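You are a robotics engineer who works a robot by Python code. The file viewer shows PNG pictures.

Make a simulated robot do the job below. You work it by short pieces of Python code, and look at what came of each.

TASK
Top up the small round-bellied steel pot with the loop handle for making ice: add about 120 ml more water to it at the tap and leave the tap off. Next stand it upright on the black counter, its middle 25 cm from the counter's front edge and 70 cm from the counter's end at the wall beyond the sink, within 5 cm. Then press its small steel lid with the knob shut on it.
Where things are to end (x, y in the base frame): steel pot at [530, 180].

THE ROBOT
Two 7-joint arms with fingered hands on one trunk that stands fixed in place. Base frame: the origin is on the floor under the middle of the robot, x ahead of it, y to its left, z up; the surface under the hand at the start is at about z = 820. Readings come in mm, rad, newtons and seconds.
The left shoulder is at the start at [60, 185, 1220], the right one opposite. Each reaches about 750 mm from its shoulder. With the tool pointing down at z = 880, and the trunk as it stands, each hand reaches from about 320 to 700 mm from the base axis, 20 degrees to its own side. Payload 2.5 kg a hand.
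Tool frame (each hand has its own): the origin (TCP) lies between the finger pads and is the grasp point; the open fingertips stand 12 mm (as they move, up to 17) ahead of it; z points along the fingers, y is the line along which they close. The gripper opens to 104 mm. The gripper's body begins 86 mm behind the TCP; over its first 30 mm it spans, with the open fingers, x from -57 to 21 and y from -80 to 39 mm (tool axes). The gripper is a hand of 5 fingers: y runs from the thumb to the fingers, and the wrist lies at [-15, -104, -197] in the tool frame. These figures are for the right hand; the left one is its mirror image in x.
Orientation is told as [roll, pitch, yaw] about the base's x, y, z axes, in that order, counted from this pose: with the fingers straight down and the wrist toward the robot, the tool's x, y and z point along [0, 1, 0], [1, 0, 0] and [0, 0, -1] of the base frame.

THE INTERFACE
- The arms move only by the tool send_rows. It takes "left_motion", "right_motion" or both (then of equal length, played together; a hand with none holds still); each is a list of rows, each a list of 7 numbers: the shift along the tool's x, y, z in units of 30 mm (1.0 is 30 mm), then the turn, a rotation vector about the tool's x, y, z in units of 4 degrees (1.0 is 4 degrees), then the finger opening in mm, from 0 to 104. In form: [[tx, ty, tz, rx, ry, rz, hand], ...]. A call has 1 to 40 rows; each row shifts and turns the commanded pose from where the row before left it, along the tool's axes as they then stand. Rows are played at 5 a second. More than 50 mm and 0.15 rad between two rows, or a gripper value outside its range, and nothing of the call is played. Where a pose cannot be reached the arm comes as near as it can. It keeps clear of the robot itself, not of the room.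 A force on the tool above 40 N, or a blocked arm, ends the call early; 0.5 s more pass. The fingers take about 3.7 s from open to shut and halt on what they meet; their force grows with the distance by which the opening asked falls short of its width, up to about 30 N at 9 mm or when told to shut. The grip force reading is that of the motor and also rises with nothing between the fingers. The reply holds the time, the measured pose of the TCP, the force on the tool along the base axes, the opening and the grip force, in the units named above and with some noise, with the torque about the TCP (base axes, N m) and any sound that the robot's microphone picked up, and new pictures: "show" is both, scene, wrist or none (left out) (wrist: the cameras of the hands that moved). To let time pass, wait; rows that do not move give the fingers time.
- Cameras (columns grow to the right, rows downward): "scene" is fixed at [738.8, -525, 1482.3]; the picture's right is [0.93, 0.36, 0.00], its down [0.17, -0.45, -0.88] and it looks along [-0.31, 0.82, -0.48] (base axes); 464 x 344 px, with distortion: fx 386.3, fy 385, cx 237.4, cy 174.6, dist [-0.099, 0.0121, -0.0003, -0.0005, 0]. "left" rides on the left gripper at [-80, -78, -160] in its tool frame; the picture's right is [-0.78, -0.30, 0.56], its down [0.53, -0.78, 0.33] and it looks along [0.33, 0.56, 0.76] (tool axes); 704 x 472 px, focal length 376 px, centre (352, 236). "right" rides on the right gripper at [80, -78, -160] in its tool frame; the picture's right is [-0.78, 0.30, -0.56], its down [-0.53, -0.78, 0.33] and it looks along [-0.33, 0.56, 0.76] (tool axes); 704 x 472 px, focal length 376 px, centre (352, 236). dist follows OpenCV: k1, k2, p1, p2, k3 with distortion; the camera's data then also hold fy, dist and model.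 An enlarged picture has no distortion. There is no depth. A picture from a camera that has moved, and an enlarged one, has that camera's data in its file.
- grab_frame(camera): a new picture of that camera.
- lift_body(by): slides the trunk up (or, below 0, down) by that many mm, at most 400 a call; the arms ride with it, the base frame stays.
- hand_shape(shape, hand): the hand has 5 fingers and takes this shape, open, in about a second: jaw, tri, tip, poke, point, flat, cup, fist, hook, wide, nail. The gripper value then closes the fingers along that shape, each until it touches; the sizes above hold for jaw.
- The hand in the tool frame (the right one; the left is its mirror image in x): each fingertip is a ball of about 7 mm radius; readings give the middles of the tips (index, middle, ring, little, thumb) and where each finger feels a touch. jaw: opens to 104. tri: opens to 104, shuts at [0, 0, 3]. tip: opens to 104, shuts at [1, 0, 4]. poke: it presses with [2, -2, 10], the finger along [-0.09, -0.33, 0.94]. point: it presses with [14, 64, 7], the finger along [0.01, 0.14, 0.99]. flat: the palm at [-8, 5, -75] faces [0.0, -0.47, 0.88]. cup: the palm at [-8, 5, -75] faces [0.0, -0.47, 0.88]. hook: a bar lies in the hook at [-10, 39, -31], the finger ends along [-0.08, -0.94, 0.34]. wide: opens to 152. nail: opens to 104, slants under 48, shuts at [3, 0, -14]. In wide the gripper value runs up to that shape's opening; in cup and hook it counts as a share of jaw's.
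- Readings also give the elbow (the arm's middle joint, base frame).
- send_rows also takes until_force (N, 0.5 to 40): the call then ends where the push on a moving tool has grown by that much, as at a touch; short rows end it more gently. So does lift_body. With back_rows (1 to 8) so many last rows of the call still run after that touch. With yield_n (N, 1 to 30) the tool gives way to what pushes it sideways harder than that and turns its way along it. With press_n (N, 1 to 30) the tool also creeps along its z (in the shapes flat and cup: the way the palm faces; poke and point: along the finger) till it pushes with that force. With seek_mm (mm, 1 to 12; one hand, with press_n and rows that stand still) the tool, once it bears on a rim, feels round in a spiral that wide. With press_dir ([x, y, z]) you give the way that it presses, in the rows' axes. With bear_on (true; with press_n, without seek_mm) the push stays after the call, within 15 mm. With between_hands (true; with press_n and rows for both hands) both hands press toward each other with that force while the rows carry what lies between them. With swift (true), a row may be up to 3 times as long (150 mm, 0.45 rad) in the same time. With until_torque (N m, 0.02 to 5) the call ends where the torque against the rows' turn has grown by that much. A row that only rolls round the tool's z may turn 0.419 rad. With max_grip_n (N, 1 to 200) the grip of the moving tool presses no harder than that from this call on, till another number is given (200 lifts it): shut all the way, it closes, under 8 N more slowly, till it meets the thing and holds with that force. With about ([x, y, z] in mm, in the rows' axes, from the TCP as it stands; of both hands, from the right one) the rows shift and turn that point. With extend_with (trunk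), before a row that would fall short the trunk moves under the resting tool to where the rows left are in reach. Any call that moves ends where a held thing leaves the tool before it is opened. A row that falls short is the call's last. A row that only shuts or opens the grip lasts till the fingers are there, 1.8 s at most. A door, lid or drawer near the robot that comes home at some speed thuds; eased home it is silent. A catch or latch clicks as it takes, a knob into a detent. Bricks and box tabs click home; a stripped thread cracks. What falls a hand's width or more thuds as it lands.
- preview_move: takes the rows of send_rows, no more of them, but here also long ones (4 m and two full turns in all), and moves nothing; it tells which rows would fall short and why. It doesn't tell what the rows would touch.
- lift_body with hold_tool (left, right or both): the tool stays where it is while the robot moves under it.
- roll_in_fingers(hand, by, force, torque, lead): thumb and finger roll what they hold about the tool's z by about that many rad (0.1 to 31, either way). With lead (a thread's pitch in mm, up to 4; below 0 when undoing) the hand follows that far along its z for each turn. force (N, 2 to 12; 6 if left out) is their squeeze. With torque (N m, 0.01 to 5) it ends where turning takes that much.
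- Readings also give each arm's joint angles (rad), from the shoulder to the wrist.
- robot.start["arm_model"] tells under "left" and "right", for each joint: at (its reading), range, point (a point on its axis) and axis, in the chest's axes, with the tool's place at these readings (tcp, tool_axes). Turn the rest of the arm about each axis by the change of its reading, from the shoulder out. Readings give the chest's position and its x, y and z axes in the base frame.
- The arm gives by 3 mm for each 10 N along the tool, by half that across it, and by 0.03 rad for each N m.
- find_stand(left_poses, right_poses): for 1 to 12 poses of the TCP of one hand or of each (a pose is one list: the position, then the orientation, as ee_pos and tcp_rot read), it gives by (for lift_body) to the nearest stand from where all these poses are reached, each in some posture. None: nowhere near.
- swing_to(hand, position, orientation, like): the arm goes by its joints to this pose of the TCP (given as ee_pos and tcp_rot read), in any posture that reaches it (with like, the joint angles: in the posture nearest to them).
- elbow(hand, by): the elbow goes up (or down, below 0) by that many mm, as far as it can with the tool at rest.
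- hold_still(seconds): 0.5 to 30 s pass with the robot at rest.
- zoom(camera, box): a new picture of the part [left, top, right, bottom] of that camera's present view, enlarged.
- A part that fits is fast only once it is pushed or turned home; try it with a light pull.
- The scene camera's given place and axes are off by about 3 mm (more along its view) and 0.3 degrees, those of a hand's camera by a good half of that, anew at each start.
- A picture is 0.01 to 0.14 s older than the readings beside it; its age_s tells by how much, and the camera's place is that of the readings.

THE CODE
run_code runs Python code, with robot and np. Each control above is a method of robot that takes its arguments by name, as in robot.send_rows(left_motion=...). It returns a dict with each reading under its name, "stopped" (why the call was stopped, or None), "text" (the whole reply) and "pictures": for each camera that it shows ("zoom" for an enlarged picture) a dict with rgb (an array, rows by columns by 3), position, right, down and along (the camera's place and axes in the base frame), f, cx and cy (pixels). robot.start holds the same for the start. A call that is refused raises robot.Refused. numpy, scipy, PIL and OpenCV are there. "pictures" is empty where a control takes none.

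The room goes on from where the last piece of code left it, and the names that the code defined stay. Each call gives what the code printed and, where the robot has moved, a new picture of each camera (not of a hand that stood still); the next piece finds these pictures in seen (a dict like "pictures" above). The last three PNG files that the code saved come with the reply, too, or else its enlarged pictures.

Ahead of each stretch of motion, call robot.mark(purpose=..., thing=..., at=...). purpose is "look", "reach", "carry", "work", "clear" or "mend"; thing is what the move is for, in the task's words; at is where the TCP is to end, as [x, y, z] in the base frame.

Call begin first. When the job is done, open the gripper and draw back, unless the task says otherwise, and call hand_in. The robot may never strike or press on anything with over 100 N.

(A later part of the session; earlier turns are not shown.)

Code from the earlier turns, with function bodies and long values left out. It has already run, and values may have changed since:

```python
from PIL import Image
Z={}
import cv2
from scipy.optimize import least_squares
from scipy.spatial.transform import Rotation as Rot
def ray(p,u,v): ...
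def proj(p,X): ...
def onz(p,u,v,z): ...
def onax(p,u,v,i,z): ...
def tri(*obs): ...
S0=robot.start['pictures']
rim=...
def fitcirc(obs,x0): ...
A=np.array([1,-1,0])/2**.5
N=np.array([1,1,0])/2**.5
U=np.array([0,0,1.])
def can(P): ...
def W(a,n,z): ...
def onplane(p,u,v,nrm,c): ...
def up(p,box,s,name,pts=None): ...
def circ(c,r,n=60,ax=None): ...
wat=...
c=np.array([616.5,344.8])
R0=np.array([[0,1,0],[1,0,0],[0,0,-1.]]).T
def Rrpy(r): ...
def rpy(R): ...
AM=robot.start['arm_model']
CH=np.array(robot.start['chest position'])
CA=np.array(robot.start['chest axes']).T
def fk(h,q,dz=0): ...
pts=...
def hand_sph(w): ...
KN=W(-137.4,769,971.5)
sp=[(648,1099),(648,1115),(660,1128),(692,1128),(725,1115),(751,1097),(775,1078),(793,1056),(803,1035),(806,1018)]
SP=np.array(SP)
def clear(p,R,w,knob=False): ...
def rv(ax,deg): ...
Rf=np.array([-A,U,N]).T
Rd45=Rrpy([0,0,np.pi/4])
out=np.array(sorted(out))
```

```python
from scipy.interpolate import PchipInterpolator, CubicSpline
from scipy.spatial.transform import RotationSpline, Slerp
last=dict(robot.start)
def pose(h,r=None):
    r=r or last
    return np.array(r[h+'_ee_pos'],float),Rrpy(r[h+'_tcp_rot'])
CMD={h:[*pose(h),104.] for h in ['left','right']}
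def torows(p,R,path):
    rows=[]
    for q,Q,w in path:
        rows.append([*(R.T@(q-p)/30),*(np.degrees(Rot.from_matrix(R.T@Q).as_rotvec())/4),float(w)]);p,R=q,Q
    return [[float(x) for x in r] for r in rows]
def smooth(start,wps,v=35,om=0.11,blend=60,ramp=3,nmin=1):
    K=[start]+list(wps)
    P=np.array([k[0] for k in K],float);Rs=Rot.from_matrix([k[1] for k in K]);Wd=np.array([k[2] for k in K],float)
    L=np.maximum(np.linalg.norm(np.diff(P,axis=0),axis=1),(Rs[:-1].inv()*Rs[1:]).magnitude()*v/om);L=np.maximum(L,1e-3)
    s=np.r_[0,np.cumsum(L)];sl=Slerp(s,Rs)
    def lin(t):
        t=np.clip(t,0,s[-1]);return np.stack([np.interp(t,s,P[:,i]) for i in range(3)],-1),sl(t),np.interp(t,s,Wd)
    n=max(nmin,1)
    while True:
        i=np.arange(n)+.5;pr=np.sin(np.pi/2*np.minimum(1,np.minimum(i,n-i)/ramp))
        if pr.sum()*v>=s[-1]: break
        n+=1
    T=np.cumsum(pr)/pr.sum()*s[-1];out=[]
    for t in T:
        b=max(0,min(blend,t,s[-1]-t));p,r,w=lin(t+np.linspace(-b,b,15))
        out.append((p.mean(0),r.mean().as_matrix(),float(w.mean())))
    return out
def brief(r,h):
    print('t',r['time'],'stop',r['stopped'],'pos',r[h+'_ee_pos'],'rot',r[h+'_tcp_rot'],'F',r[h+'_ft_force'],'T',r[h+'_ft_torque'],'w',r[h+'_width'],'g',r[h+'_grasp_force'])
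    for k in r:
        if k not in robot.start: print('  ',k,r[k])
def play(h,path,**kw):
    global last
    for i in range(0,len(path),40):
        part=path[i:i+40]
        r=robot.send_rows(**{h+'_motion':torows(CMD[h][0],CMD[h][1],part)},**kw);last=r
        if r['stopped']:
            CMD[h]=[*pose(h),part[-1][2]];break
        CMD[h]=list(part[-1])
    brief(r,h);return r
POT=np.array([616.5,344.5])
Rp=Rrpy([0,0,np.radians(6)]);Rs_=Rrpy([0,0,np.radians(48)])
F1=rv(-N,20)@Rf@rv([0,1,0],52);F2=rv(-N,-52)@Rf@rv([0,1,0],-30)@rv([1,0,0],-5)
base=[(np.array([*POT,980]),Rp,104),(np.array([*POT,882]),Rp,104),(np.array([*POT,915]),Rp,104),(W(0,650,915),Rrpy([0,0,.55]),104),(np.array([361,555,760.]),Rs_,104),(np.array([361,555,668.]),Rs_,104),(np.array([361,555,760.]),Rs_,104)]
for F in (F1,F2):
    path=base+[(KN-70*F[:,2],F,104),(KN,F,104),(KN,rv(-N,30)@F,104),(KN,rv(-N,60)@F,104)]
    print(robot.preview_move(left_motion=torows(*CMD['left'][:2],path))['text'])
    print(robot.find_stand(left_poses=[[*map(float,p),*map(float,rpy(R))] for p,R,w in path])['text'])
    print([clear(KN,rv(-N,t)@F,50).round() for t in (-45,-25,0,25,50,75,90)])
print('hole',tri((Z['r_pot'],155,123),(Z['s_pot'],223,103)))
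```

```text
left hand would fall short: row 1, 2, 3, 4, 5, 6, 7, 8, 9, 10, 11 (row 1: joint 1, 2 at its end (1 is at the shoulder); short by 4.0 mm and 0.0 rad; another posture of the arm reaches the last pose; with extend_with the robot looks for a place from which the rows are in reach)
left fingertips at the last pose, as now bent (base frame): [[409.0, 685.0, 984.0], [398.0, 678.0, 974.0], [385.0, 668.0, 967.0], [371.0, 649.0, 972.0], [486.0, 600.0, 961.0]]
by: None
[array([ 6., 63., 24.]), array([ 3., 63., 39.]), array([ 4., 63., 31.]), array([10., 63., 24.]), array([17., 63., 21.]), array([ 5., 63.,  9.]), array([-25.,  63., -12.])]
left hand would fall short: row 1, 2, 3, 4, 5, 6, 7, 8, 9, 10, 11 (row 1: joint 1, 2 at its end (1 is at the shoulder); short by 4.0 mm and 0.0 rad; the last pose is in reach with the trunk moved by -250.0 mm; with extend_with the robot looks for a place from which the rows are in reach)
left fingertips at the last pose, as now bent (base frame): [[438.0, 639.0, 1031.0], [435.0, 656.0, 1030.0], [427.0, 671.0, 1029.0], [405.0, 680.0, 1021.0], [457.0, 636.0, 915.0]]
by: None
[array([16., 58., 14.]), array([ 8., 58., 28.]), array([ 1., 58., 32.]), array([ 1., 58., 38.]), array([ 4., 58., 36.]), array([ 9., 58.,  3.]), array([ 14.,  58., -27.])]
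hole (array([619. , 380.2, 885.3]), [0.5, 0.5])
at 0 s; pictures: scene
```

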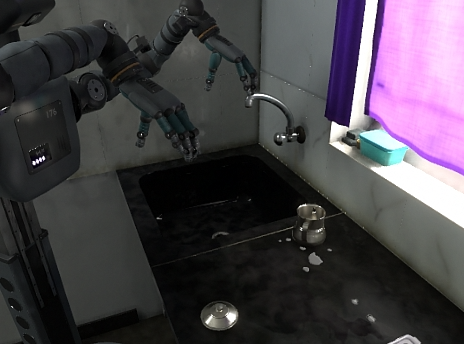

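```python
def rod(ax,t):
    K=np.array([[0,-ax[2],ax[1]],[ax[2],0,-ax[0]],[-ax[1],ax[0],0]]);return np.eye(3)+np.sin(t)*K+(1-np.cos(t))*K@K
MM={h:dict(P=np.array(AM[h]['point']),X=np.array(AM[h]['axis'])/np.linalg.norm(AM[h]['axis'],axis=1)[:,None],at=np.array(AM[h]['at']),rg=np.array(AM[h]['range']),tcp=np.array(AM[h]['tcp']),T=np.array(AM[h]['tool_axes']).T) for h in AM}
def fkj(h,q,dz=0):
    m=MM[h];R=CA.copy();t=CH+[0,0,dz];P=[];X=[]
    for i in range(7):
        p=m['P'][i];P.append(R@p+t);X.append(R@m['X'][i]);Ri=rod(m['X'][i],q[i]-m['at'][i]);t=t+R@(p-Ri@p);R=R@Ri
    e=R@m['tcp']+t;P=np.array(P);X=np.array(X)
    return e,R@m['T'],P,np.vstack([np.cross(X,e-P).T,X.T*200])
def ik(h,p,R,q,dz=0,it=80):
    q=np.array(q,float);rg=MM[h]['rg']
    for _ in range(it):
        e,Q,P,J=fkj(h,q,dz);er=np.r_[p-e,200*Rot.from_matrix(R@Q.T).as_rotvec()]
        if np.linalg.norm(er)<.2: break
        d=J.T@np.linalg.solve(J@J.T+25*np.eye(6),er)
        blk=((q<=rg[:,0]+1e-6)&(d<0))|((q>=rg[:,1]-1e-6)&(d>0))
        if blk.any():
            J=J*(~blk);d=J.T@np.linalg.solve(J@J.T+25*np.eye(6),er)
        d*=min(1,.4/(np.abs(d).max()+1e-9));q=np.clip(q+d,rg[:,0],rg[:,1])
    return q,np.linalg.norm(er),P
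def sols(h,p,R,dz,n=25):
    rng=np.random.default_rng(0);rg=MM[h]['rg'];o=[]
    for _ in range(n):
        q,e,P=ik(h,p,R,rng.uniform(rg[:,0],rg[:,1]),dz,50)
        if e<1: o.append((np.minimum(q-rg[:,0],rg[:,1]-q).min(),q,P[3]))
    return sorted(o,key=lambda x:-x[0])
allp=base[:6]+[(KN,F1,0),(KN,rv(-N,60)@F1,0),(KN,F2,0),(KN,rv(-N,60)@F2,0)]
for dz in (0,-150):
    print('dz',dz)
    for p,R,w in allp:
        o=sols('left',p,R,dz);wd=np.linalg.norm(p+R@[15,-104,-197]-[59.5,184.3,1218.7+dz])
        print(p.round(),round(wd),len(o),(round(o[0][0],2),o[0][1].round(2),o[0][2].round()) if o else None)
for p,R,w in allp: print(robot.find_stand(left_poses=[[*map(float,p),*map(float,rpy(R))]])['text'])
```

```text
dz 0
[616. 344. 980.] 483 14 (np.float64(0.7), array([ 0.98,  0.47, -0.15,  0.98,  0.44, -1.31, -0.05]), array([ 272.,  304., 1100.]))
[616. 344. 882.] 501 15 (np.float64(0.75), array([ 0.87,  0.37, -0.01,  0.79,  0.35, -1.04, -0.17]), array([ 265.,  281., 1071.]))
[616. 344. 915.] 493 15 (np.float64(0.8), array([ 0.88,  0.4 , -0.05,  0.88,  0.37, -1.14, -0.12]), array([ 265.,  288., 1076.]))
[460. 460. 915.] 398 15 (np.float64(0.93), array([ 0.69,  1.36, -0.92,  1.59,  0.87, -0.92,  0.97]), array([ 115.,  445., 1170.]))
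[361. 555. 760.] 457 11 (np.float64(0.93), array([ 0.02,  0.53,  0.54,  1.19,  0.28, -0.88,  0.25]), array([ 82., 329., 991.]))
[361. 555. 668.] 516 11 (np.float64(0.53), array([ 0.32,  0.44,  0.79,  0.57,  0.17, -0.46, -0.15]), array([147., 313., 997.]))
[447. 641. 972.] 563 0 None
[447. 641. 972.] 486 13 (np.float64(0.57), array([ 0.71,  0.59,  0.17,  0.95, -0.66, -1.44,  2.02]), array([ 220.,  337., 1062.]))
[447. 641. 972.] 544 0 None
[447. 641. 972.] 600 0 None
dz -150
[616. 344. 980.] 493 14 (np.float64(0.49), array([ 1.41,  0.57, -0.47,  0.87,  0.66, -1.51,  0.04]), array([ 292.,  322., 1048.]))
[616. 344. 882.] 481 16 (np.float64(0.6), array([ 1.1 ,  0.52, -0.25,  0.99,  0.52, -1.4 ,  0.  ]), array([279., 314., 977.]))
[616. 344. 915.] 483 13 (np.float64(0.56), array([ 1.19,  0.54, -0.31,  0.98,  0.56, -1.45,  0.02]), array([284., 319., 999.]))
[460. 460. 915.] 386 17 (np.float64(0.68), array([-0.37,  1.89,  0.26,  1.65,  1.36, -0.96,  0.9 ]), array([ 110.,  439., 1144.]))
[361. 555. 760.] 392 15 (np.float64(0.65), array([-0.51,  1.18,  0.46,  1.62,  0.76, -1.05,  0.86]), array([ 30., 438., 978.]))
[361. 555. 668.] 427 12 (np.float64(0.98), array([-0.12,  0.71,  0.44,  1.41,  0.41, -1.03,  0.47]), array([ 55., 367., 868.]))
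[447. 641. 972.] 501 14 (np.float64(0.74), array([ 0.86,  0.35,  0.49,  0.78,  1.07,  1.2 , -1.31]), array([260., 285., 918.]))
[447. 641. 972.] 471 15 (np.float64(0.54), array([ 1.88,  0.14,  1.97,  1.08,  0.12,  0.68, -1.14]), array([ 314.,  240., 1143.]))
[447. 641. 972.] 497 14 (np.float64(0.79), array([ 0.27,  1.01,  0.8 ,  0.82, -1.14,  1.13,  1.  ]), array([108., 420., 945.]))
[447. 641. 972.] 518 11 (np.float64(0.48), array([ 0.66,  0.67,  1.35,  0.52, -1.11,  1.29,  1.04]), array([185., 367., 913.]))
by: 0.0
by: -100.0
by: -100.0
by: 0.0
by: -100.0
by: -200.0
by: -300.0
by: -100.0
by: -200.0
by: -400.0
at 0 s; pictures: scene
```

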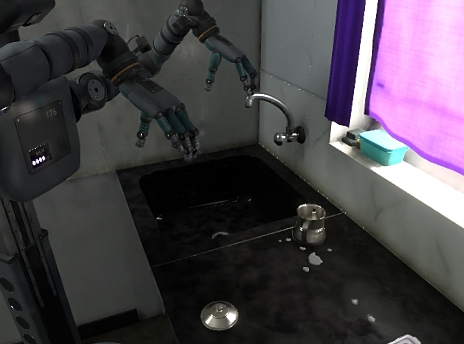

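```python
for y in (-100,0,100): print(y,onax(S0['scene'],78,165,1,y),onax(S0['scene'],30,200,1,y),onax(S0['scene'],70,80,1,y))
DZ=-160
q0=np.array(robot.start['left_joint angles'])
pre=np.array([*POT-[8,0],965.])
o=sols('left',pre,Rp,DZ,40)
for m,q,e in o[:12]: print(round(m,2),q.round(2),e.round())
qpre=ik('left',pre,Rp,[1.1,0.55,0.1,0.95,0.4,-1.5,0],DZ)[0];print(qpre)
for t in np.linspace(0,1,9):
    e,Q,P,J=fkj('left',q0*(1-t)+qpre*t,DZ);print(e.round(),rpy(Q).round(2),P[3].round(),clear(e,Q,104,True).round())
# rows instead (same relative motion as after the trunk has sunk)
pth=smooth(CMD['left'],[(pre-[0,0,DZ],Rp,104),(np.array([*POT,882-DZ]),Rp,104)])
print(robot.preview_move(left_motion=torows(*CMD['left'][:2],pth))['text'])
pth=smooth(CMD['left'],[(pre,Rp,104),(np.array([*POT,882]),Rp,104)])
print(robot.preview_move(left_motion=torows(*CMD['left'][:2],pth))['text'])
```

```text
-100 [ 295.984 -100.    1198.638] [ 151.47  -100.    1097.074] [ 314.92  -100.    1341.692]
0 [ 191.792    0.    1131.895] [  13.275    0.    1006.433] [ 215.183    0.    1308.608]
100 [  87.6    100.    1065.151] [-124.92   100.     915.792] [ 115.447  100.    1275.524]
0.47 [ 1.36  0.6  -0.46  0.96  0.68 -1.54  0.06] [ 286.  330. 1028.]
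0.37 [ 1.3   0.41 -0.04  0.96  0.29 -1.63 -0.12] [ 304.  291. 1012.]
0.35 [ 2.05 -0.05  2.13  0.96  1.32  0.97  2.35] [ 304.  189. 1175.]
0.32 [ 1.99 -0.08  1.99  0.96 -1.68 -1.04 -0.81] [ 310.  181. 1163.]
0.32 [ 1.99 -0.08  1.98  0.96 -1.68 -1.04 -0.81] [ 310.  181. 1162.]
0.31 [ 1.65 -0.1   1.25  0.96 -1.01 -1.4  -0.72] [ 329.  177. 1086.]
0.25 [2.13 0.01 2.32 0.96 1.11 0.88 2.39] [ 296.  202. 1190.]
0.12 [ 2.17  0.68 -2.44  0.96  2.08 -0.86  0.2 ] [ 247.  345. 1170.]
0.12 [2.18 0.06 2.45 0.96 0.94 0.82 2.44] [ 289.  213. 1199.]
0.11 [-0.97  2.46  0.71  0.96  2.07 -0.86  0.21] [ 247.  345. 1169.]
0.08 [-0.94  2.48  0.63  0.96  2.15 -0.83  0.18] [ 248.  340. 1175.]
0.04 [ 1.48  0.73 -0.86  0.96 -2.16  1.41 -2.96] [ 272.  352. 1053.]
[ 1.305  0.438 -0.097  0.96   0.342 -1.625 -0.092]
[ 363.  381. 1046.] [ 0. -0.  0.] [  73.  454. 1077.] [106. 241. 118.]
[ 389.  419. 1041.] [-0.07 -0.09  0.1 ] [  88.  453. 1043.] [ 65. 195.  77.]
[ 417.  448. 1026.] [-0.14 -0.13  0.18] [ 112.  446. 1013.] [ 37. 155.  45.]
[ 447.  463. 1005.] [-0.19 -0.14  0.24] [142. 433. 991.] [ 15. 123.  27.]
[480. 463. 983.] [-0.22 -0.12  0.27] [175. 415. 977.] [16. 99. 26.]
[516. 449. 964.] [-0.22 -0.09  0.26] [211. 392. 973.] [34. 84. 42.]
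[551. 421. 953.] [-0.18 -0.06  0.23] [245. 364. 978.] [75. 78. 86.]
[583. 385. 953.] [-0.11 -0.03  0.17] [276. 332. 992.] [133.  81. 143.]
[608. 344. 965.] [ 0.  -0.   0.1] [ 302.  297. 1013.] [198.  92. 207.]
every row is in reach
left fingertips at the last pose, as now bent (base frame): [[673.0, 344.0, 1040.0], [672.0, 361.0, 1039.0], [672.0, 378.0, 1043.0], [667.0, 392.0, 1062.0], [556.0, 337.0, 1041.0]]
left hand would fall short: row 12, 13, 14, 15 (row 12: joint 1, 2 at its end (1 is at the shoulder); short by 16.0 mm and 0.0 rad; another posture of the arm reaches the last pose; with extend_with the robot looks for a place from which the rows are in reach)
left fingertips at the last pose, as now bent (base frame): [[673.0, 344.0, 880.0], [673.0, 361.0, 879.0], [672.0, 378.0, 883.0], [667.0, 392.0, 902.0], [556.0, 338.0, 881.0]]
at 0 s; pictures: scene
```

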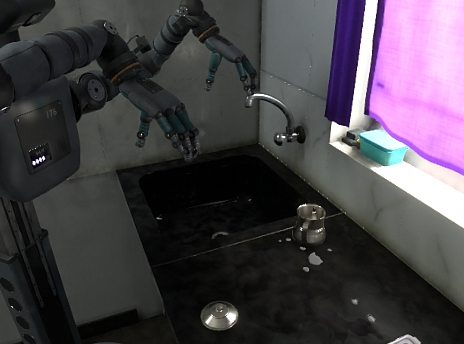

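```python
def pv(h,path,dz=0):
    t=robot.preview_move(**{h+'_motion':torows(*CMD[h][:2],[(np.array(p)-[0,0,dz],R,w) for p,R,w in path])})['text'];print(t.split('\n')[0])
def Ry(d): return Rrpy([0,0,np.radians(d)])
def mkF(roll,ty,tx=0): return rv(-N,roll)@Rf@rv([0,1,0],ty)@rv([1,0,0],tx)
for dz in (-130,-160,-200):
  for roll,ty in ((20,52),(35,55)):
    F=mkF(roll,ty)
    path=[(pre,Rp,104),(np.array([*POT,882]),Rp,104),(np.array([*POT,915]),Rp,104),(W(0,650,915),Ry(30),104),(np.array([361,555,760.]),Ry(60),104),(np.array([361,555,668.]),Ry(60),104),(np.array([361,555,740.]),Ry(60),104),(KN-70*F[:,2],F,104),(KN,F,104),(KN,rv(-N,30)@F,104),(KN,rv(-N,55)@F,104),(KN,F,104),(KN-70*F[:,2],F,104),(np.array([361,555,740.]),Ry(60),104),(np.array([361,555,668.]),Ry(60),104),(W(-50,620,915),Ry(40),104),(np.array([533,175,915]),Ry(-10),104),(np.array([533,175,882]),Ry(-10),104)]
    print(dz,roll);pv('left',path,dz)
F=mkF(35,55);print([clear(KN,rv(-N,t)@F,50).round() for t in (-45,-25,0,25,50,60,75)])
```

```text
-130 20
left hand would fall short: row 6, 8, 9, 10, 12, 13, 14, 15 (row 6: joint 1 at its end (1 is at the shoulder); short by 29.0 mm and 0.0 rad; another posture of the arm reaches the last pose; with extend_with the robot looks for a place from which the rows are in reach)
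-130 35
left hand would fall short: row 6, 8, 9, 10, 12, 13, 15 (row 6: joint 1 at its end (1 is at the shoulder); short by 29.0 mm and 0.0 rad; another posture of the arm reaches the last pose; with extend_with the robot looks for a place from which the rows are in reach)
-160 20
every row is in reach
-160 35
every row is in reach
-200 20
every row is in reach
-200 35
every row is in reach
[array([ 3., 63., 44.]), array([ 3., 63., 39.]), array([ 7., 63., 30.]), array([14., 63., 25.]), array([18., 63., 22.]), array([ 5., 63., 12.]), array([-23.,  63., -10.])]
at 0 s; pictures: scene
```

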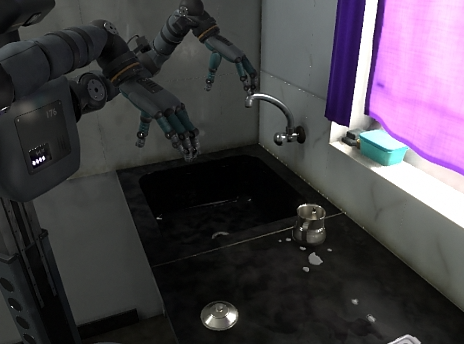

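```python
robot.mark(purpose='reach',thing='steel pot',at=[616,343,882])
last=robot.lift_body(by=-180);brief(last,'left');brief(last,'right');print(last['chest position'])
for h in CMD: CMD[h][0]=CMD[h][0]+[0,0,-180]
pre=np.array([612,343,950.])
pth=smooth(CMD['left'],[(pre+[-40,3,25],Rp,104),(pre,Rp,104)])
pv('left',pth)
r=play('left',pth);print(r['left_joint angles'],r['left_elbow'],r['chest position'])
```

```text
t 2.8 stop None pos [366.1, 384.4, 1025.7] rot [-0.002, -0.001, 0.001] F [0.4, 0.4, -0.9] T [-0.01, 0.0, -0.01] w 103.5 g 0.0
t 2.8 stop None pos [380.0, 43.6, 1008.0] rot [-0.002, 0.002, 0.0] F [0.0, -0.1, -1.0] T [0.02, 0.01, -0.01] w 103.9 g 0.0
[2.4, 3.0, 1039.8]
every row is in reach
t 5.8 stop None pos [609.8, 343.8, 950.4] rot [0.004, 0.003, 0.103] F [-0.2, -0.3, 0.6] T [0.03, 0.01, 0.0] w 103.5 g 0.1
   left joints allow a turn about the tool's z of [0.524, -0.698]
[-0.941, 2.464, 0.684, 0.979, 2.082, -0.866, 0.215] [244.9, 344.3, 1157.1] [3.9, 1.9, 1040.4]
at 6 s; pictures: scene, right, left
```

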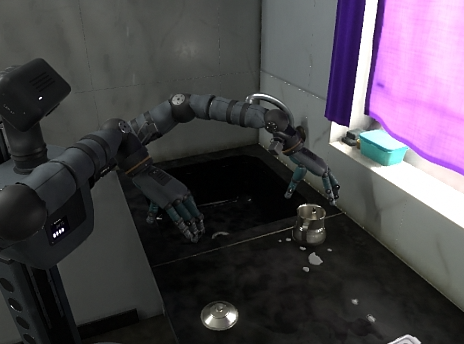

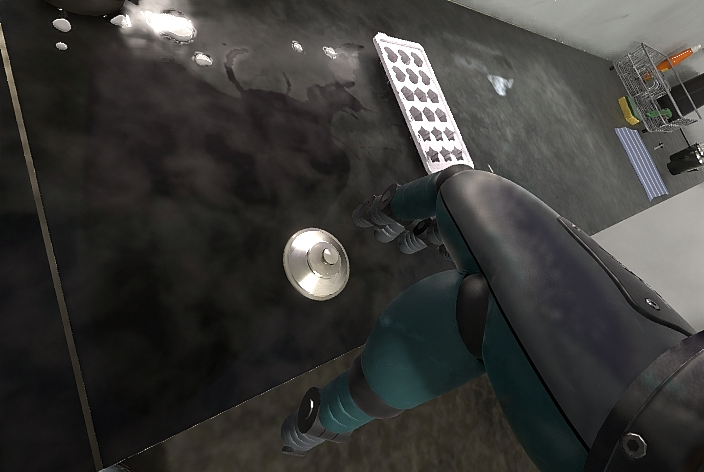

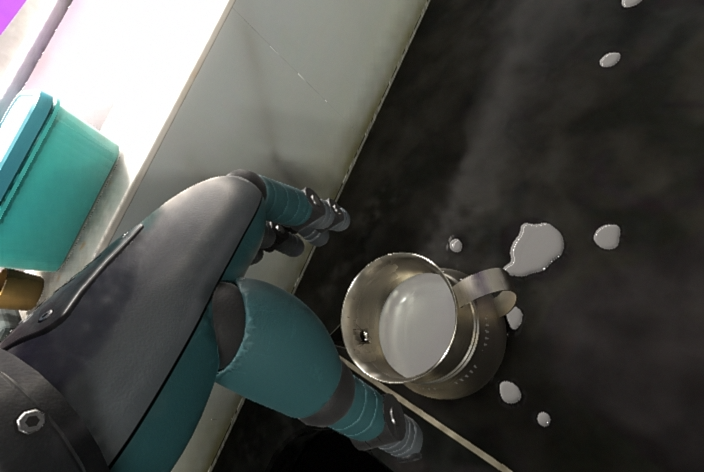

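```python
Z['l_pot2']=robot.zoom(camera='left',box=[310,240,550,405])['pictures']['zoom']
Z['r_lid2']=robot.zoom(camera='right',box=[256,222,376,304])['pictures']['zoom']
r=robot.hold_still(seconds=1.5);print(r['text']);tare=np.array(r['left_ft_force'])
pts=[(circ([*POT,905],38.5),(255,0,0)),(circ([*POT,862],36.5),(0,255,0))]
up(Z['l_pot2'],(0,0,704,472),2,'a.png',pts);up(Z['r_lid2'],(0,0,704,472),2,'b.png',[(circ([496,-1.5,825],40),(255,0,0)),(circ([496,-1.5,851],8),(255,0,0))])
```

```text
time: 7.3
left_ee_pos: [609.9, 343.4, 950.1]
left_tcp_rot: [0.003, 0.005, 0.103]
left_ft_force: [1.2, -0.5, -0.7]
left_mean force: [0.29, -0.13, 0.0]
left_ft_torque: [-0.03, 0.02, -0.04]
left_width: 103.5
left_grasp_force: 0.0
left_shape: jaw
left_fingertips: [[-6.0, 58.3, 2.7], [10.6, 59.0, 4.0], [28.0, 60.3, -0.3], [42.9, 56.6, -19.4], [-0.2, -59.0, 2.7]]
left_joint angles: [-0.941, 2.464, 0.686, 0.979, 2.084, -0.867, 0.215]
left_elbow: [246.4, 342.8, 1155.8]
right_ee_pos: [380.4, 43.3, 1006.5]
right_tcp_rot: [-0.002, 0.002, 0.0]
right_ft_force: [0.9, 0.3, 0.3]
right_mean force: [0.13, -0.12, -0.08]
right_ft_torque: [0.01, 0.0, 0.01]
right_width: 103.9
right_grasp_force: 0.1
right_shape: jaw
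right_fingertips: [[5.6, 58.3, 3.7], [-11.2, 58.2, 3.8], [-28.5, 58.7, -0.1], [-42.5, 57.2, -19.0], [0.2, -59.3, 2.3]]
right_joint angles: [2.142, 0.232, -1.477, 1.881, -1.62, 1.667, -1.497]
right_elbow: [283.9, -227.3, 1185.4]
trunk travel left (down, up): [-595.0, 255.0]
chest position: [4.0, 2.0, 1040.4]
chest axes: [[1.0, 0.0, -0.0041], [0.0, 1.0, -0.0016], [0.0041, 0.0016, 1.0]]
at 7 s; pictures: scene, a.png, b.png
```

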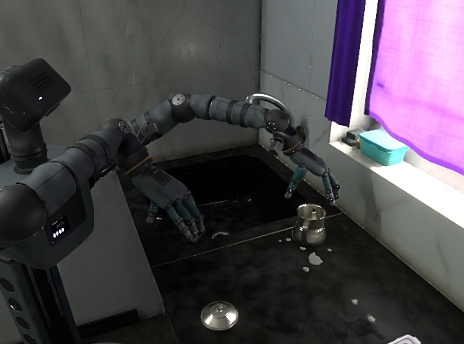

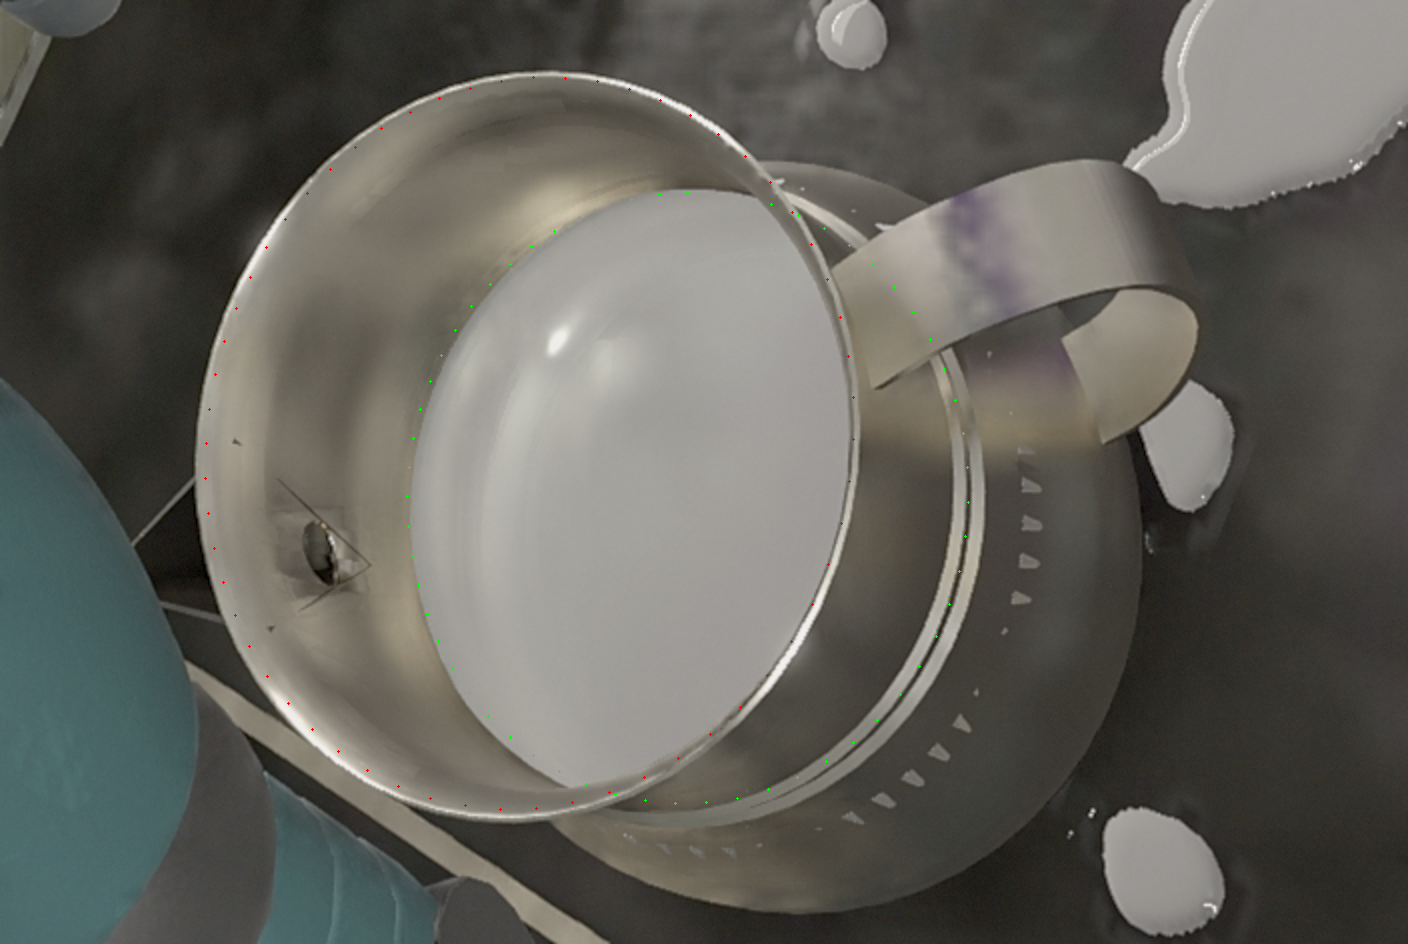

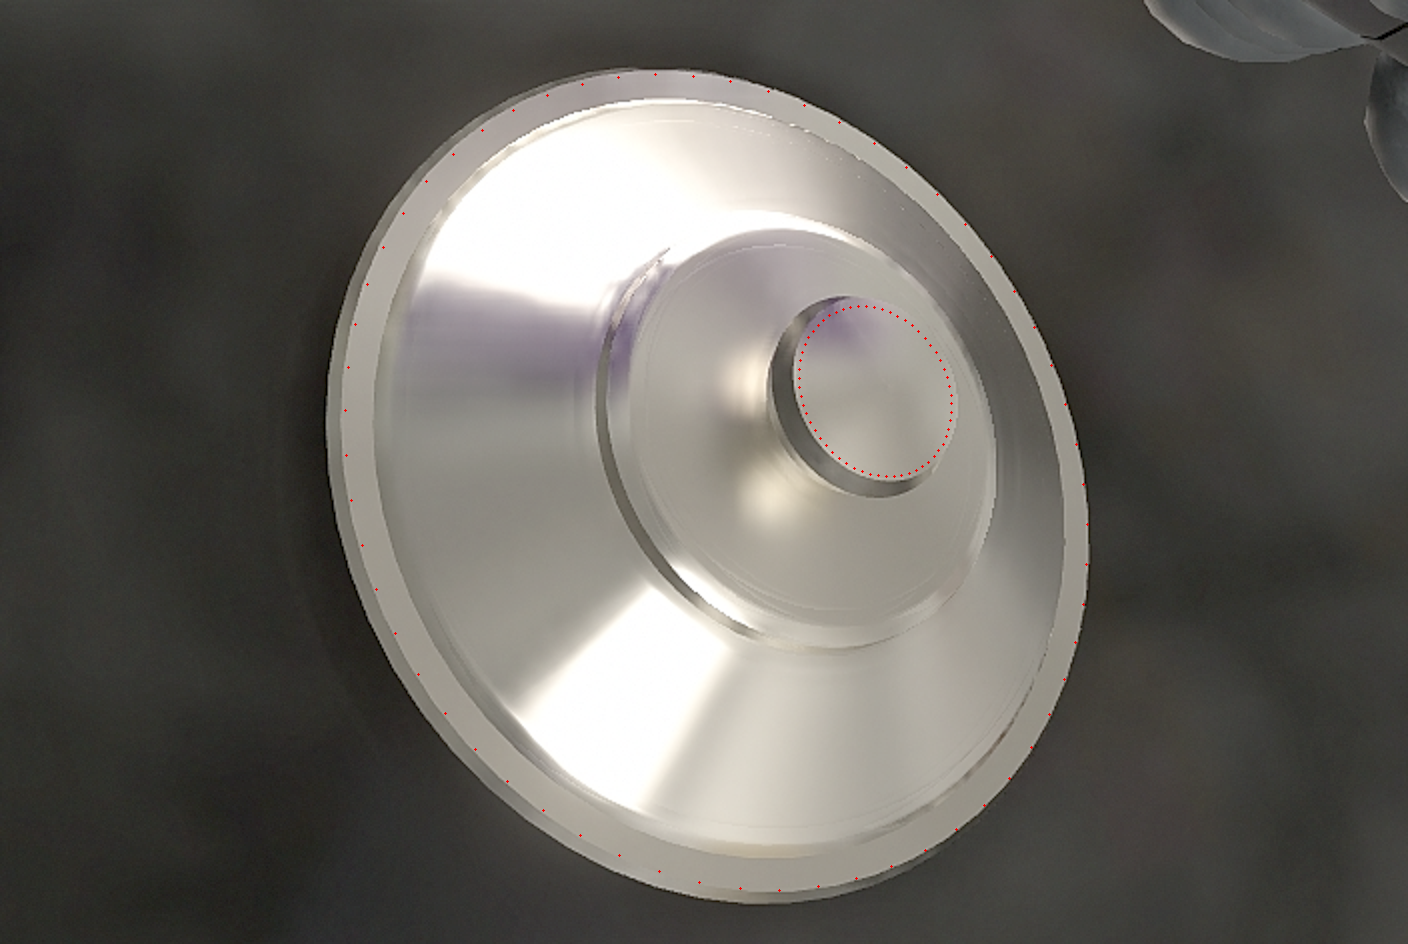

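```python
tare=np.array(r['left_mean force'])
rim['l_pot2']=[(u/2,v/2) for u,v in [(195,480),(215,335),(270,228),(380,120),(540,70),(680,104),(785,195),(845,320),(859,440),(822,595),(740,718),(630,797),(510,823),(390,798),(280,712),(215,595)]]
print(fitcirc([(Z[k],rim[k]) for k in ['l_pot','l_pot2','s_pot']],[620,270,910,40]))
print(fitcirc([(Z[k],rim[k]) for k in rim],[620,270,910,40]))
far={'s_pot':[(80+u/4-.4,30+v/4-.4) for u,v in [(470,444),(520,448),(560,456)]],'r_pot':[(u/2,v/2) for u,v in [(450,325),(540,338),(620,364)]],'l_pot':[(u/2,v/2) for u,v in [(500,430),(560,375),(640,329)]],'l_pot2':[(u/2,v/2) for u,v in [(412,500),(430,402),(480,305),(560,232)]]}
CC={}
for k in rim:
    s=least_squares(lambda x:[np.hypot(*(onz(Z[k],u,v,906)[:2]-x[:2]))-x[2] for u,v in rim[k]],[616,345,38]);CC[k]=s.x[:2];print(k,s.x)
    for u,v in far[k]: print('   ',[round(float(np.hypot(*(onz(Z[k],u,v,z)[:2]-s.x[:2]))),1) for z in (866,862,858,854,850)])
# outer profile from silhouette in scene zoom
sil=[(250,380),(243,430),(234,480),(220,535),(195,575),(170,615),(150,670),(145,720),(160,790),(783,440),(778,500),(776,550),(780,600),(795,645),(815,700),(820,750),(812,800)]
for u,v in sil:
    o,d=ray(Z['s_pot'],80+u/4-.4,30+v/4-.4);c=CC['s_pot'];t=((c-o[:2])@d[:2])/(d[:2]@d[:2]);P=o+t*d;print((u,v),round(np.hypot(*(P[:2]-c)),1),round(P[2],1))
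```

```text
(array([616.664, 345.105, 903.796,  39.062]), np.float64(0.6669512943782168))
(array([616.99 , 345.072, 904.181,  38.961]), np.float64(0.9121608830952138))
r_pot [617.046 344.823  38.543]
    [31.7, 35.0, 38.3, 41.7, 45.1]
    [31.6, 35.1, 38.5, 42.0, 45.4]
    [32.7, 35.9, 39.2, 42.5, 45.8]
l_pot [614.752 344.496  38.454]
    [31.9, 34.7, 37.4, 40.2, 43.0]
    [31.0, 33.9, 36.8, 39.7, 42.5]
    [32.5, 35.1, 37.6, 40.2, 42.9]
s_pot [617.47  341.594  38.354]
    [25.5, 31.2, 37.0, 42.8, 48.6]
    [25.5, 31.4, 37.2, 43.0, 48.9]
    [25.8, 31.5, 37.2, 42.9, 48.7]
l_pot2 [615.955 344.531  39.269]
    [33.5, 35.8, 38.1, 40.4, 42.8]
    [33.1, 35.5, 38.0, 40.4, 42.9]
    [33.6, 35.9, 38.2, 40.5, 42.8]
    [34.4, 36.3, 38.2, 40.1, 42.1]
(250, 380) 35.9 890.0
(243, 430) 36.2 881.5
(234, 480) 36.9 873.0
(220, 535) 38.1 863.6
(195, 575) 41.1 856.4
(170, 615) 44.0 849.2
(150, 670) 46.2 839.5
(145, 720) 46.3 830.7
(160, 790) 43.4 818.6
(783, 440) 36.3 891.3
(778, 500) 36.6 881.4
(776, 550) 37.2 873.2
(780, 600) 38.7 865.1
(795, 645) 41.4 858.1
(815, 700) 45.1 849.5
(820, 750) 46.7 841.3
(812, 800) 46.5 832.6
at 7 s; pictures: none, as the robot has not moved
```

```python
G=np.array([618.3,342.3,884.])
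r=play('left',smooth(CMD['left'],[(G+[0,0,35],Rp,104),(G,Rp,96)],v=20,ramp=2,blend=15))
r=play('left',[(G,Rp,61)]*3,max_grip_n=22);print(r['left_fingertips'])
```

```text
t 8.8 stop None pos [617.5, 341.3, 885.3] rot [0.003, 0.003, 0.103] F [0.5, -0.5, 0.0] T [0.01, -0.02, -0.01] w 94.8 g 0.1
   left joints allow a turn about the tool's z of [0.349, -0.524]
t 10.5 stop None pos [617.6, 341.3, 885.1] rot [0.003, 0.005, 0.103] F [-1.3, -0.1, 2.4] T [-0.01, 0.01, -0.02] w 64.4 g 12.2
   left_mean force [-0.63, 0.23, 0.47]
   left_touch [[-5.9, 36.2, 4.2], [8.7, 37.0, 3.7], None, None, [-1.9, -35.2, 2.9]]
   right_mean force [0.03, 0.26, 0.03]
   left joints allow a turn about the tool's z of [0.349, -0.524]
[[-5.5, 41.1, 3.8], [11.3, 42.1, 4.2], [27.0, 35.5, -0.1], [42.6, 36.5, -12.0], [0.2, -40.2, 3.2]]
at 10 s; pictures: scene, left
```

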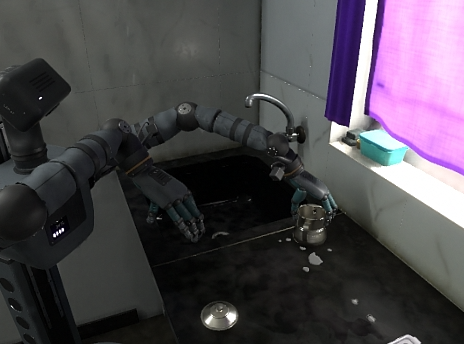

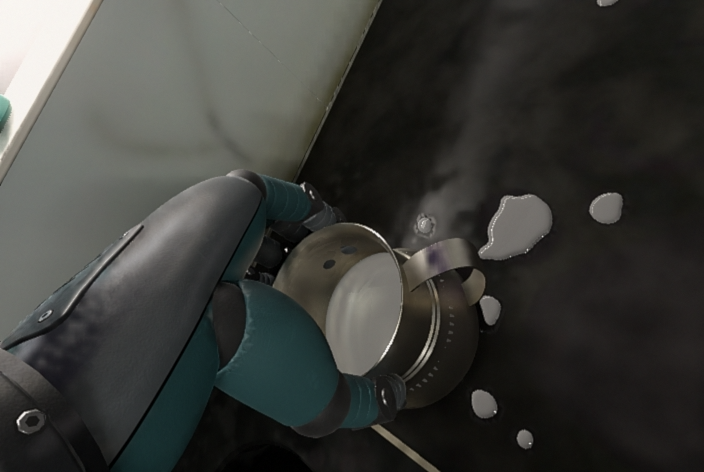

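```python
robot.mark(purpose='carry',thing='steel pot',at=[361,555,671])
CMD['left'][2]=57.5
L1=G+[-3,3,32]
r=play('left',[(G,Rp,57.5)]+smooth(CMD['left'],[(L1,Rp,57.5)],v=10,ramp=2));print(r['left_fingertips'])
r=robot.hold_still(seconds=2);brief(r,'left');w0=np.array(r['left_mean force'])
Z['l_pot3']=robot.zoom(camera='left',box=[220,205,520,405])['pictures']['zoom']
```

```text
t 12.2 stop None pos [613.5, 346.9, 918.3] rot [0.003, 0.005, 0.103] F [0.0, -0.6, -3.0] T [0.01, -0.01, -0.01] w 63.5 g 19.9
   left_touch [[-6.1, 37.2, 4.3], [10.2, 37.1, 3.2], None, None, [-1.1, -33.7, 3.1]]
   left joints allow a turn about the tool's z of [0.349, -0.698]
[[-5.5, 41.1, 3.8], [11.3, 42.1, 4.2], [26.8, 35.1, -0.6], [42.8, 36.2, -12.3], [-1.6, -38.9, 3.4]]
t 14.2 stop None pos [613.5, 346.8, 917.9] rot [0.003, 0.005, 0.103] F [-0.4, 0.0, -2.6] T [0.0, -0.03, -0.02] w 63.6 g 20.3
   left_mean force [0.06, 0.01, -3.36]
   left_touch [[-5.5, 37.6, 3.9], [10.7, 37.3, 4.0], None, None, [-0.4, -34.2, 2.9]]
   right_mean force [-0.14, 0.06, -0.18]
at 14 s; pictures: scene, left, 054_zoom.png
```

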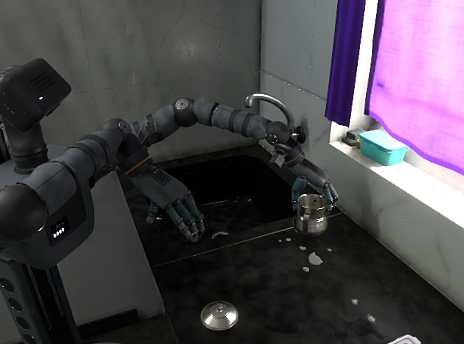

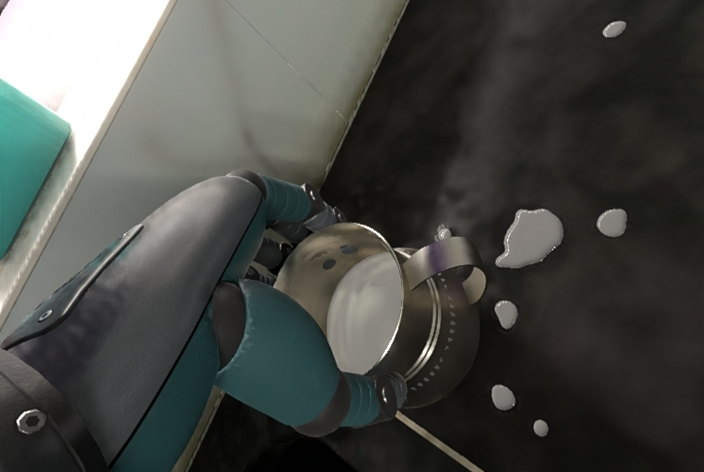

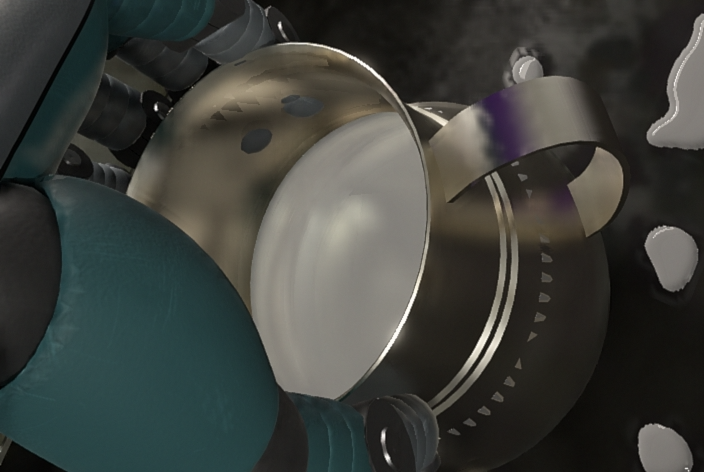

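```python
M1=W(-30,615,905)
pth=smooth(CMD['left'],[(W(25,625,916),Ry(36),57.5),(M1,Ry(44),57.5)],v=24,om=.08,ramp=4)
print(np.array([clear(p,R,64,True) for p,R,w in pth]).min(0))
pv('left',pth+[(np.array([361,553,760.]),Ry(60),57.5),(np.array([361,553,665.]),Ry(60),57.5)])
r=play('left',pth);print(r['left_joint angles'],r['left_elbow'])
p=robot.grab_frame(camera='left')['pictures']['left'];u,v=proj(p,KN)[0];print(u,v)
u=int(np.clip(u,120,584));v=int(np.clip(v-20,80,392))
Z['l_knob']=robot.zoom(camera='left',box=[u-120,v-80,u+120,v+80])['pictures']['zoom']
```

```text
[84.09  99.871 50.315]
every row is in reach
t 17.2 stop None pos [412.2, 454.8, 905.3] rot [0.001, 0.003, 0.767] F [0.4, 0.1, -3.4] T [-0.05, -0.01, 0.02] w 63.4 g 20.1
   left_touch [[-4.5, 36.9, 3.5], [9.3, 36.6, 3.4], [22.7, 31.2, -0.8], None, [-2.2, -33.9, 3.0]]
   left joints allow a turn about the tool's z of [2.094, -2.094]
[-0.03, 2.199, -0.232, 1.887, 1.457, -0.859, 1.272] [85.2, 405.1, 1190.8]
116.51897459160824 169.13231188820077
at 17 s; pictures: scene, left, 059_zoom.png
```

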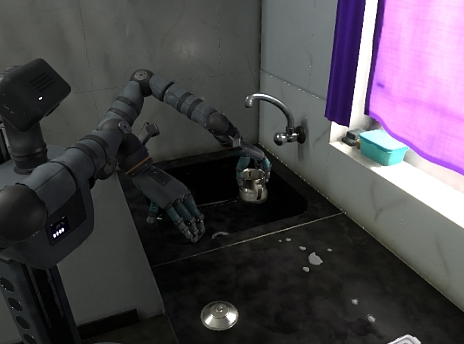

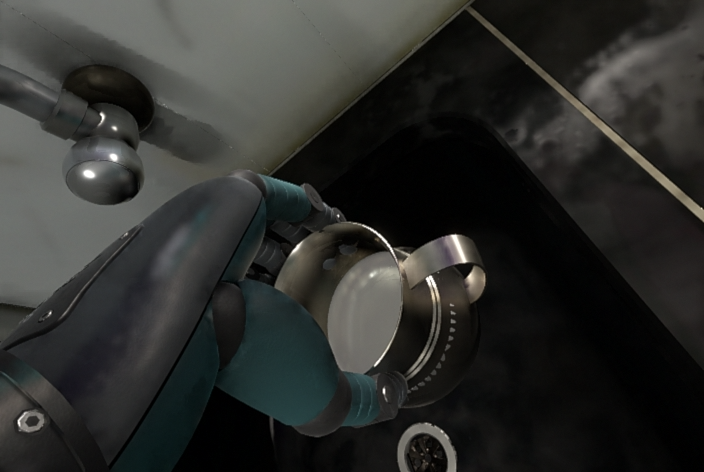

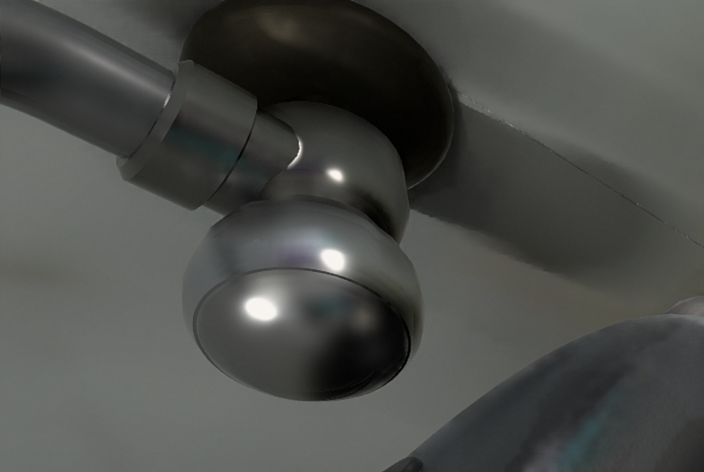

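```python
X,e=tri((Z['l_knob'],303,298),(Z['s_knob'],139,201));print('ball',X,can(X),e)
X,e=tri((Z['l_knob'],187,136),(Z['s_knob'],234,112));print('collar',X,can(X),e)
ring=[(Z['l_knob'],[(193,325),(205,295),(240,275),(290,267),(340,277),(385,303),(411,345),(400,373),(205,360)]),(Z['s_knob'],[(98,146),(115,156),(130,185),(137,225),(132,255),(121,265)])]
def res(x): return [np.linalg.norm(onplane(p,u,v,N,x[1])-W(*x[:3]))-x[3] for p,l in ring for u,v in l]
s=least_squares(res,[-137,757,972,22]);print('ring',s.x,np.std(s.fun))
Z['s_out']=robot.zoom(camera='scene',box=[226,82,274,118])['pictures']['zoom']
print('drain',tri((seen['left'],427,453),(Z['l_sink'],315,439),(S0['scene'],221,238)))
O=np.array([361,555.1,1098.8])
pts=[(circ(O,10),(255,0,0)),(circ(O+[0,0,8],12),(0,255,0)),(circ(O+[0,0,24],12),(0,255,255))]
up(Z['s_out'],(100,60,400,300),3,'a.png',pts);up(Z['l_tap'],(200,120,520,400),3,'b.png',pts)
```

```text
ball [444.3 645.7 973.3] [-142.411  770.746  973.3  ] [3.9, 3.9]
collar [ 470.7  667.1 1002.6] [-138.876  804.546 1002.6  ] [4.0, 4.0]
ring [-144.864  759.051  972.183   21.751] 2.5380424804976878
drain (array([277.3, 509.5, 600.8]), [2.1, 2.5, 1.3])
at 17 s; pictures: a.png, b.png
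```

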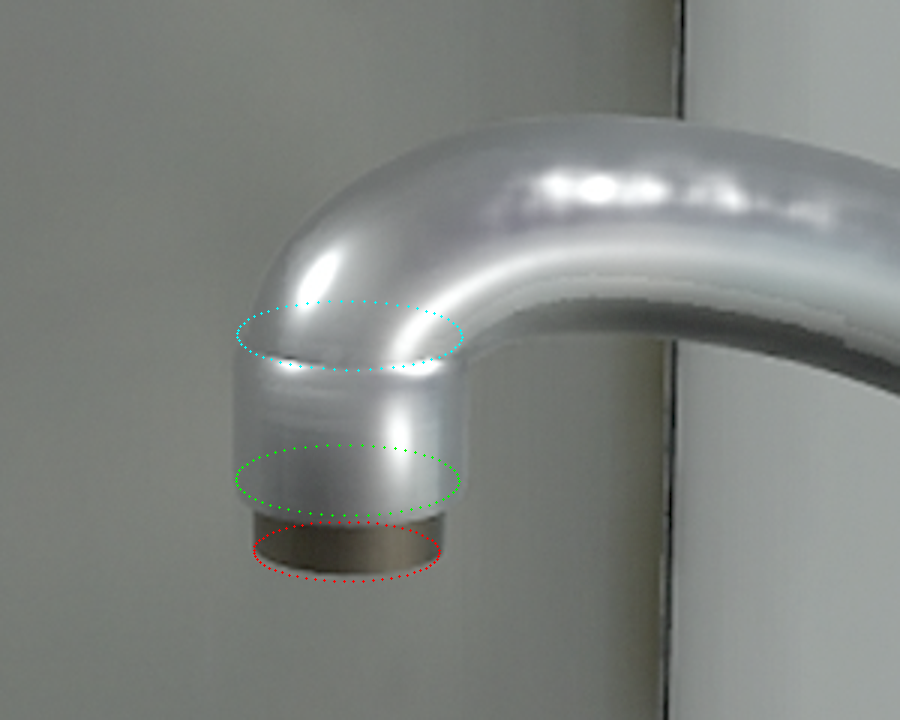

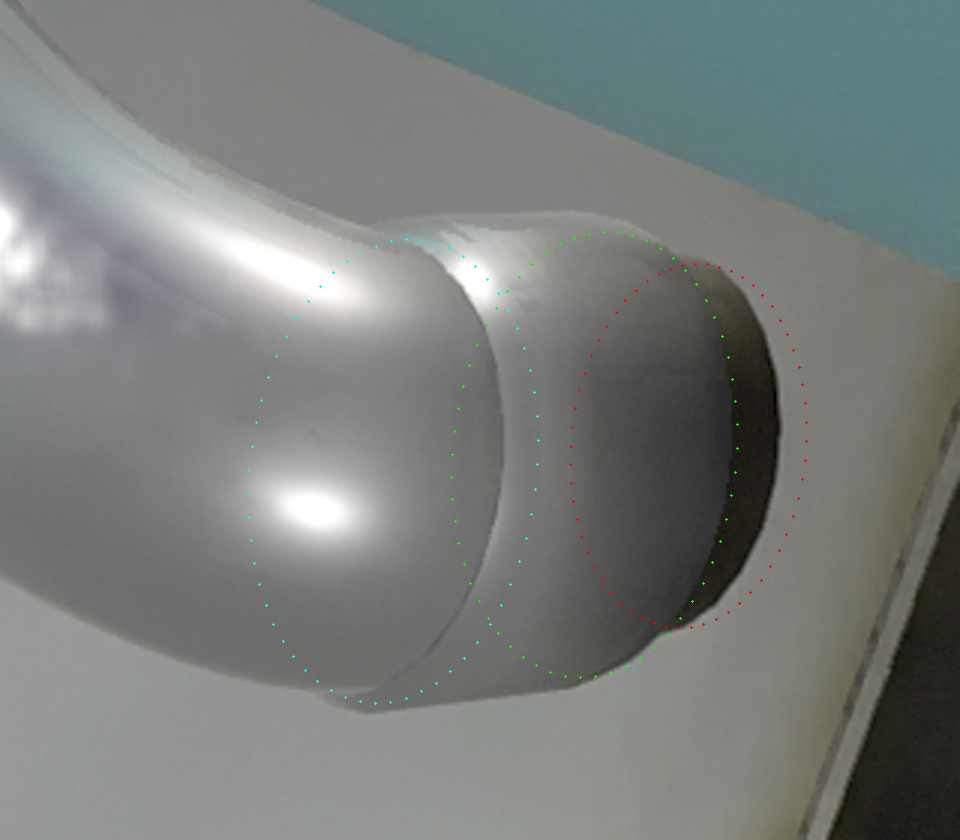

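```python
SK=np.array([362,555,688.]);RS=Ry(60)
pth=smooth(CMD['left'],[(SK+[0,0,90],RS,57.5),(SK,RS,57.5)],v=24,om=.08,ramp=4)
print(np.array([clear(p,R,64,True) for p,R,w in pth]).min(0));pv('left',pth)
r=play('left',pth);print(r['left_joint angles'],r['left_elbow'])
if not r['stopped']:
    r=play('left',[(SK-[0,0,2.5*i],RS,57.5) for i in range(1,13)],until_force=2.5)
```

```text
[ 82.13  139.113 -13.319]
every row is in reach
t 20.3 stop None pos [361.2, 553.8, 690.8] rot [0.003, -0.001, 1.047] F [-0.1, 0.2, -2.7] T [0.04, -0.05, 0.02] w 63.4 g 20.4
   left_touch [[-4.9, 36.7, 2.8], [9.0, 37.0, 2.9], [24.1, 31.2, 0.9], None, [-0.5, -35.3, 2.8]]
   left joints allow a turn about the tool's z of [1.222, -1.571]
[-0.218, 1.545, -0.325, 1.587, 0.747, -0.855, 1.555] [74.9, 454.9, 1021.6]
t 22.1 stop stopped in row 7 (left hand): the force on the tool changed by as much as was asked; the commanded pose now lies on the row's line, as far along as the tool got pos [359.6, 554.3, 677.9] rot [0.003, 0.001, 1.047] F [-0.7, 0.5, -1.0] T [0.01, 0.01, 0.0] w 63.4 g 20.5
   left_touch [[-5.0, 37.4, 4.0], [9.0, 37.1, 4.2], [24.1, 30.2, 1.3], None, [-0.6, -34.6, 3.5]]
   left joints allow a turn about the tool's z of [1.222, -1.571]
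   stopped in row 7 (left hand) the force on the tool changed by as much as was asked; the commanded pose now lies on the row's line, as far along as the tool got
at 22 s; pictures: scene, left
```

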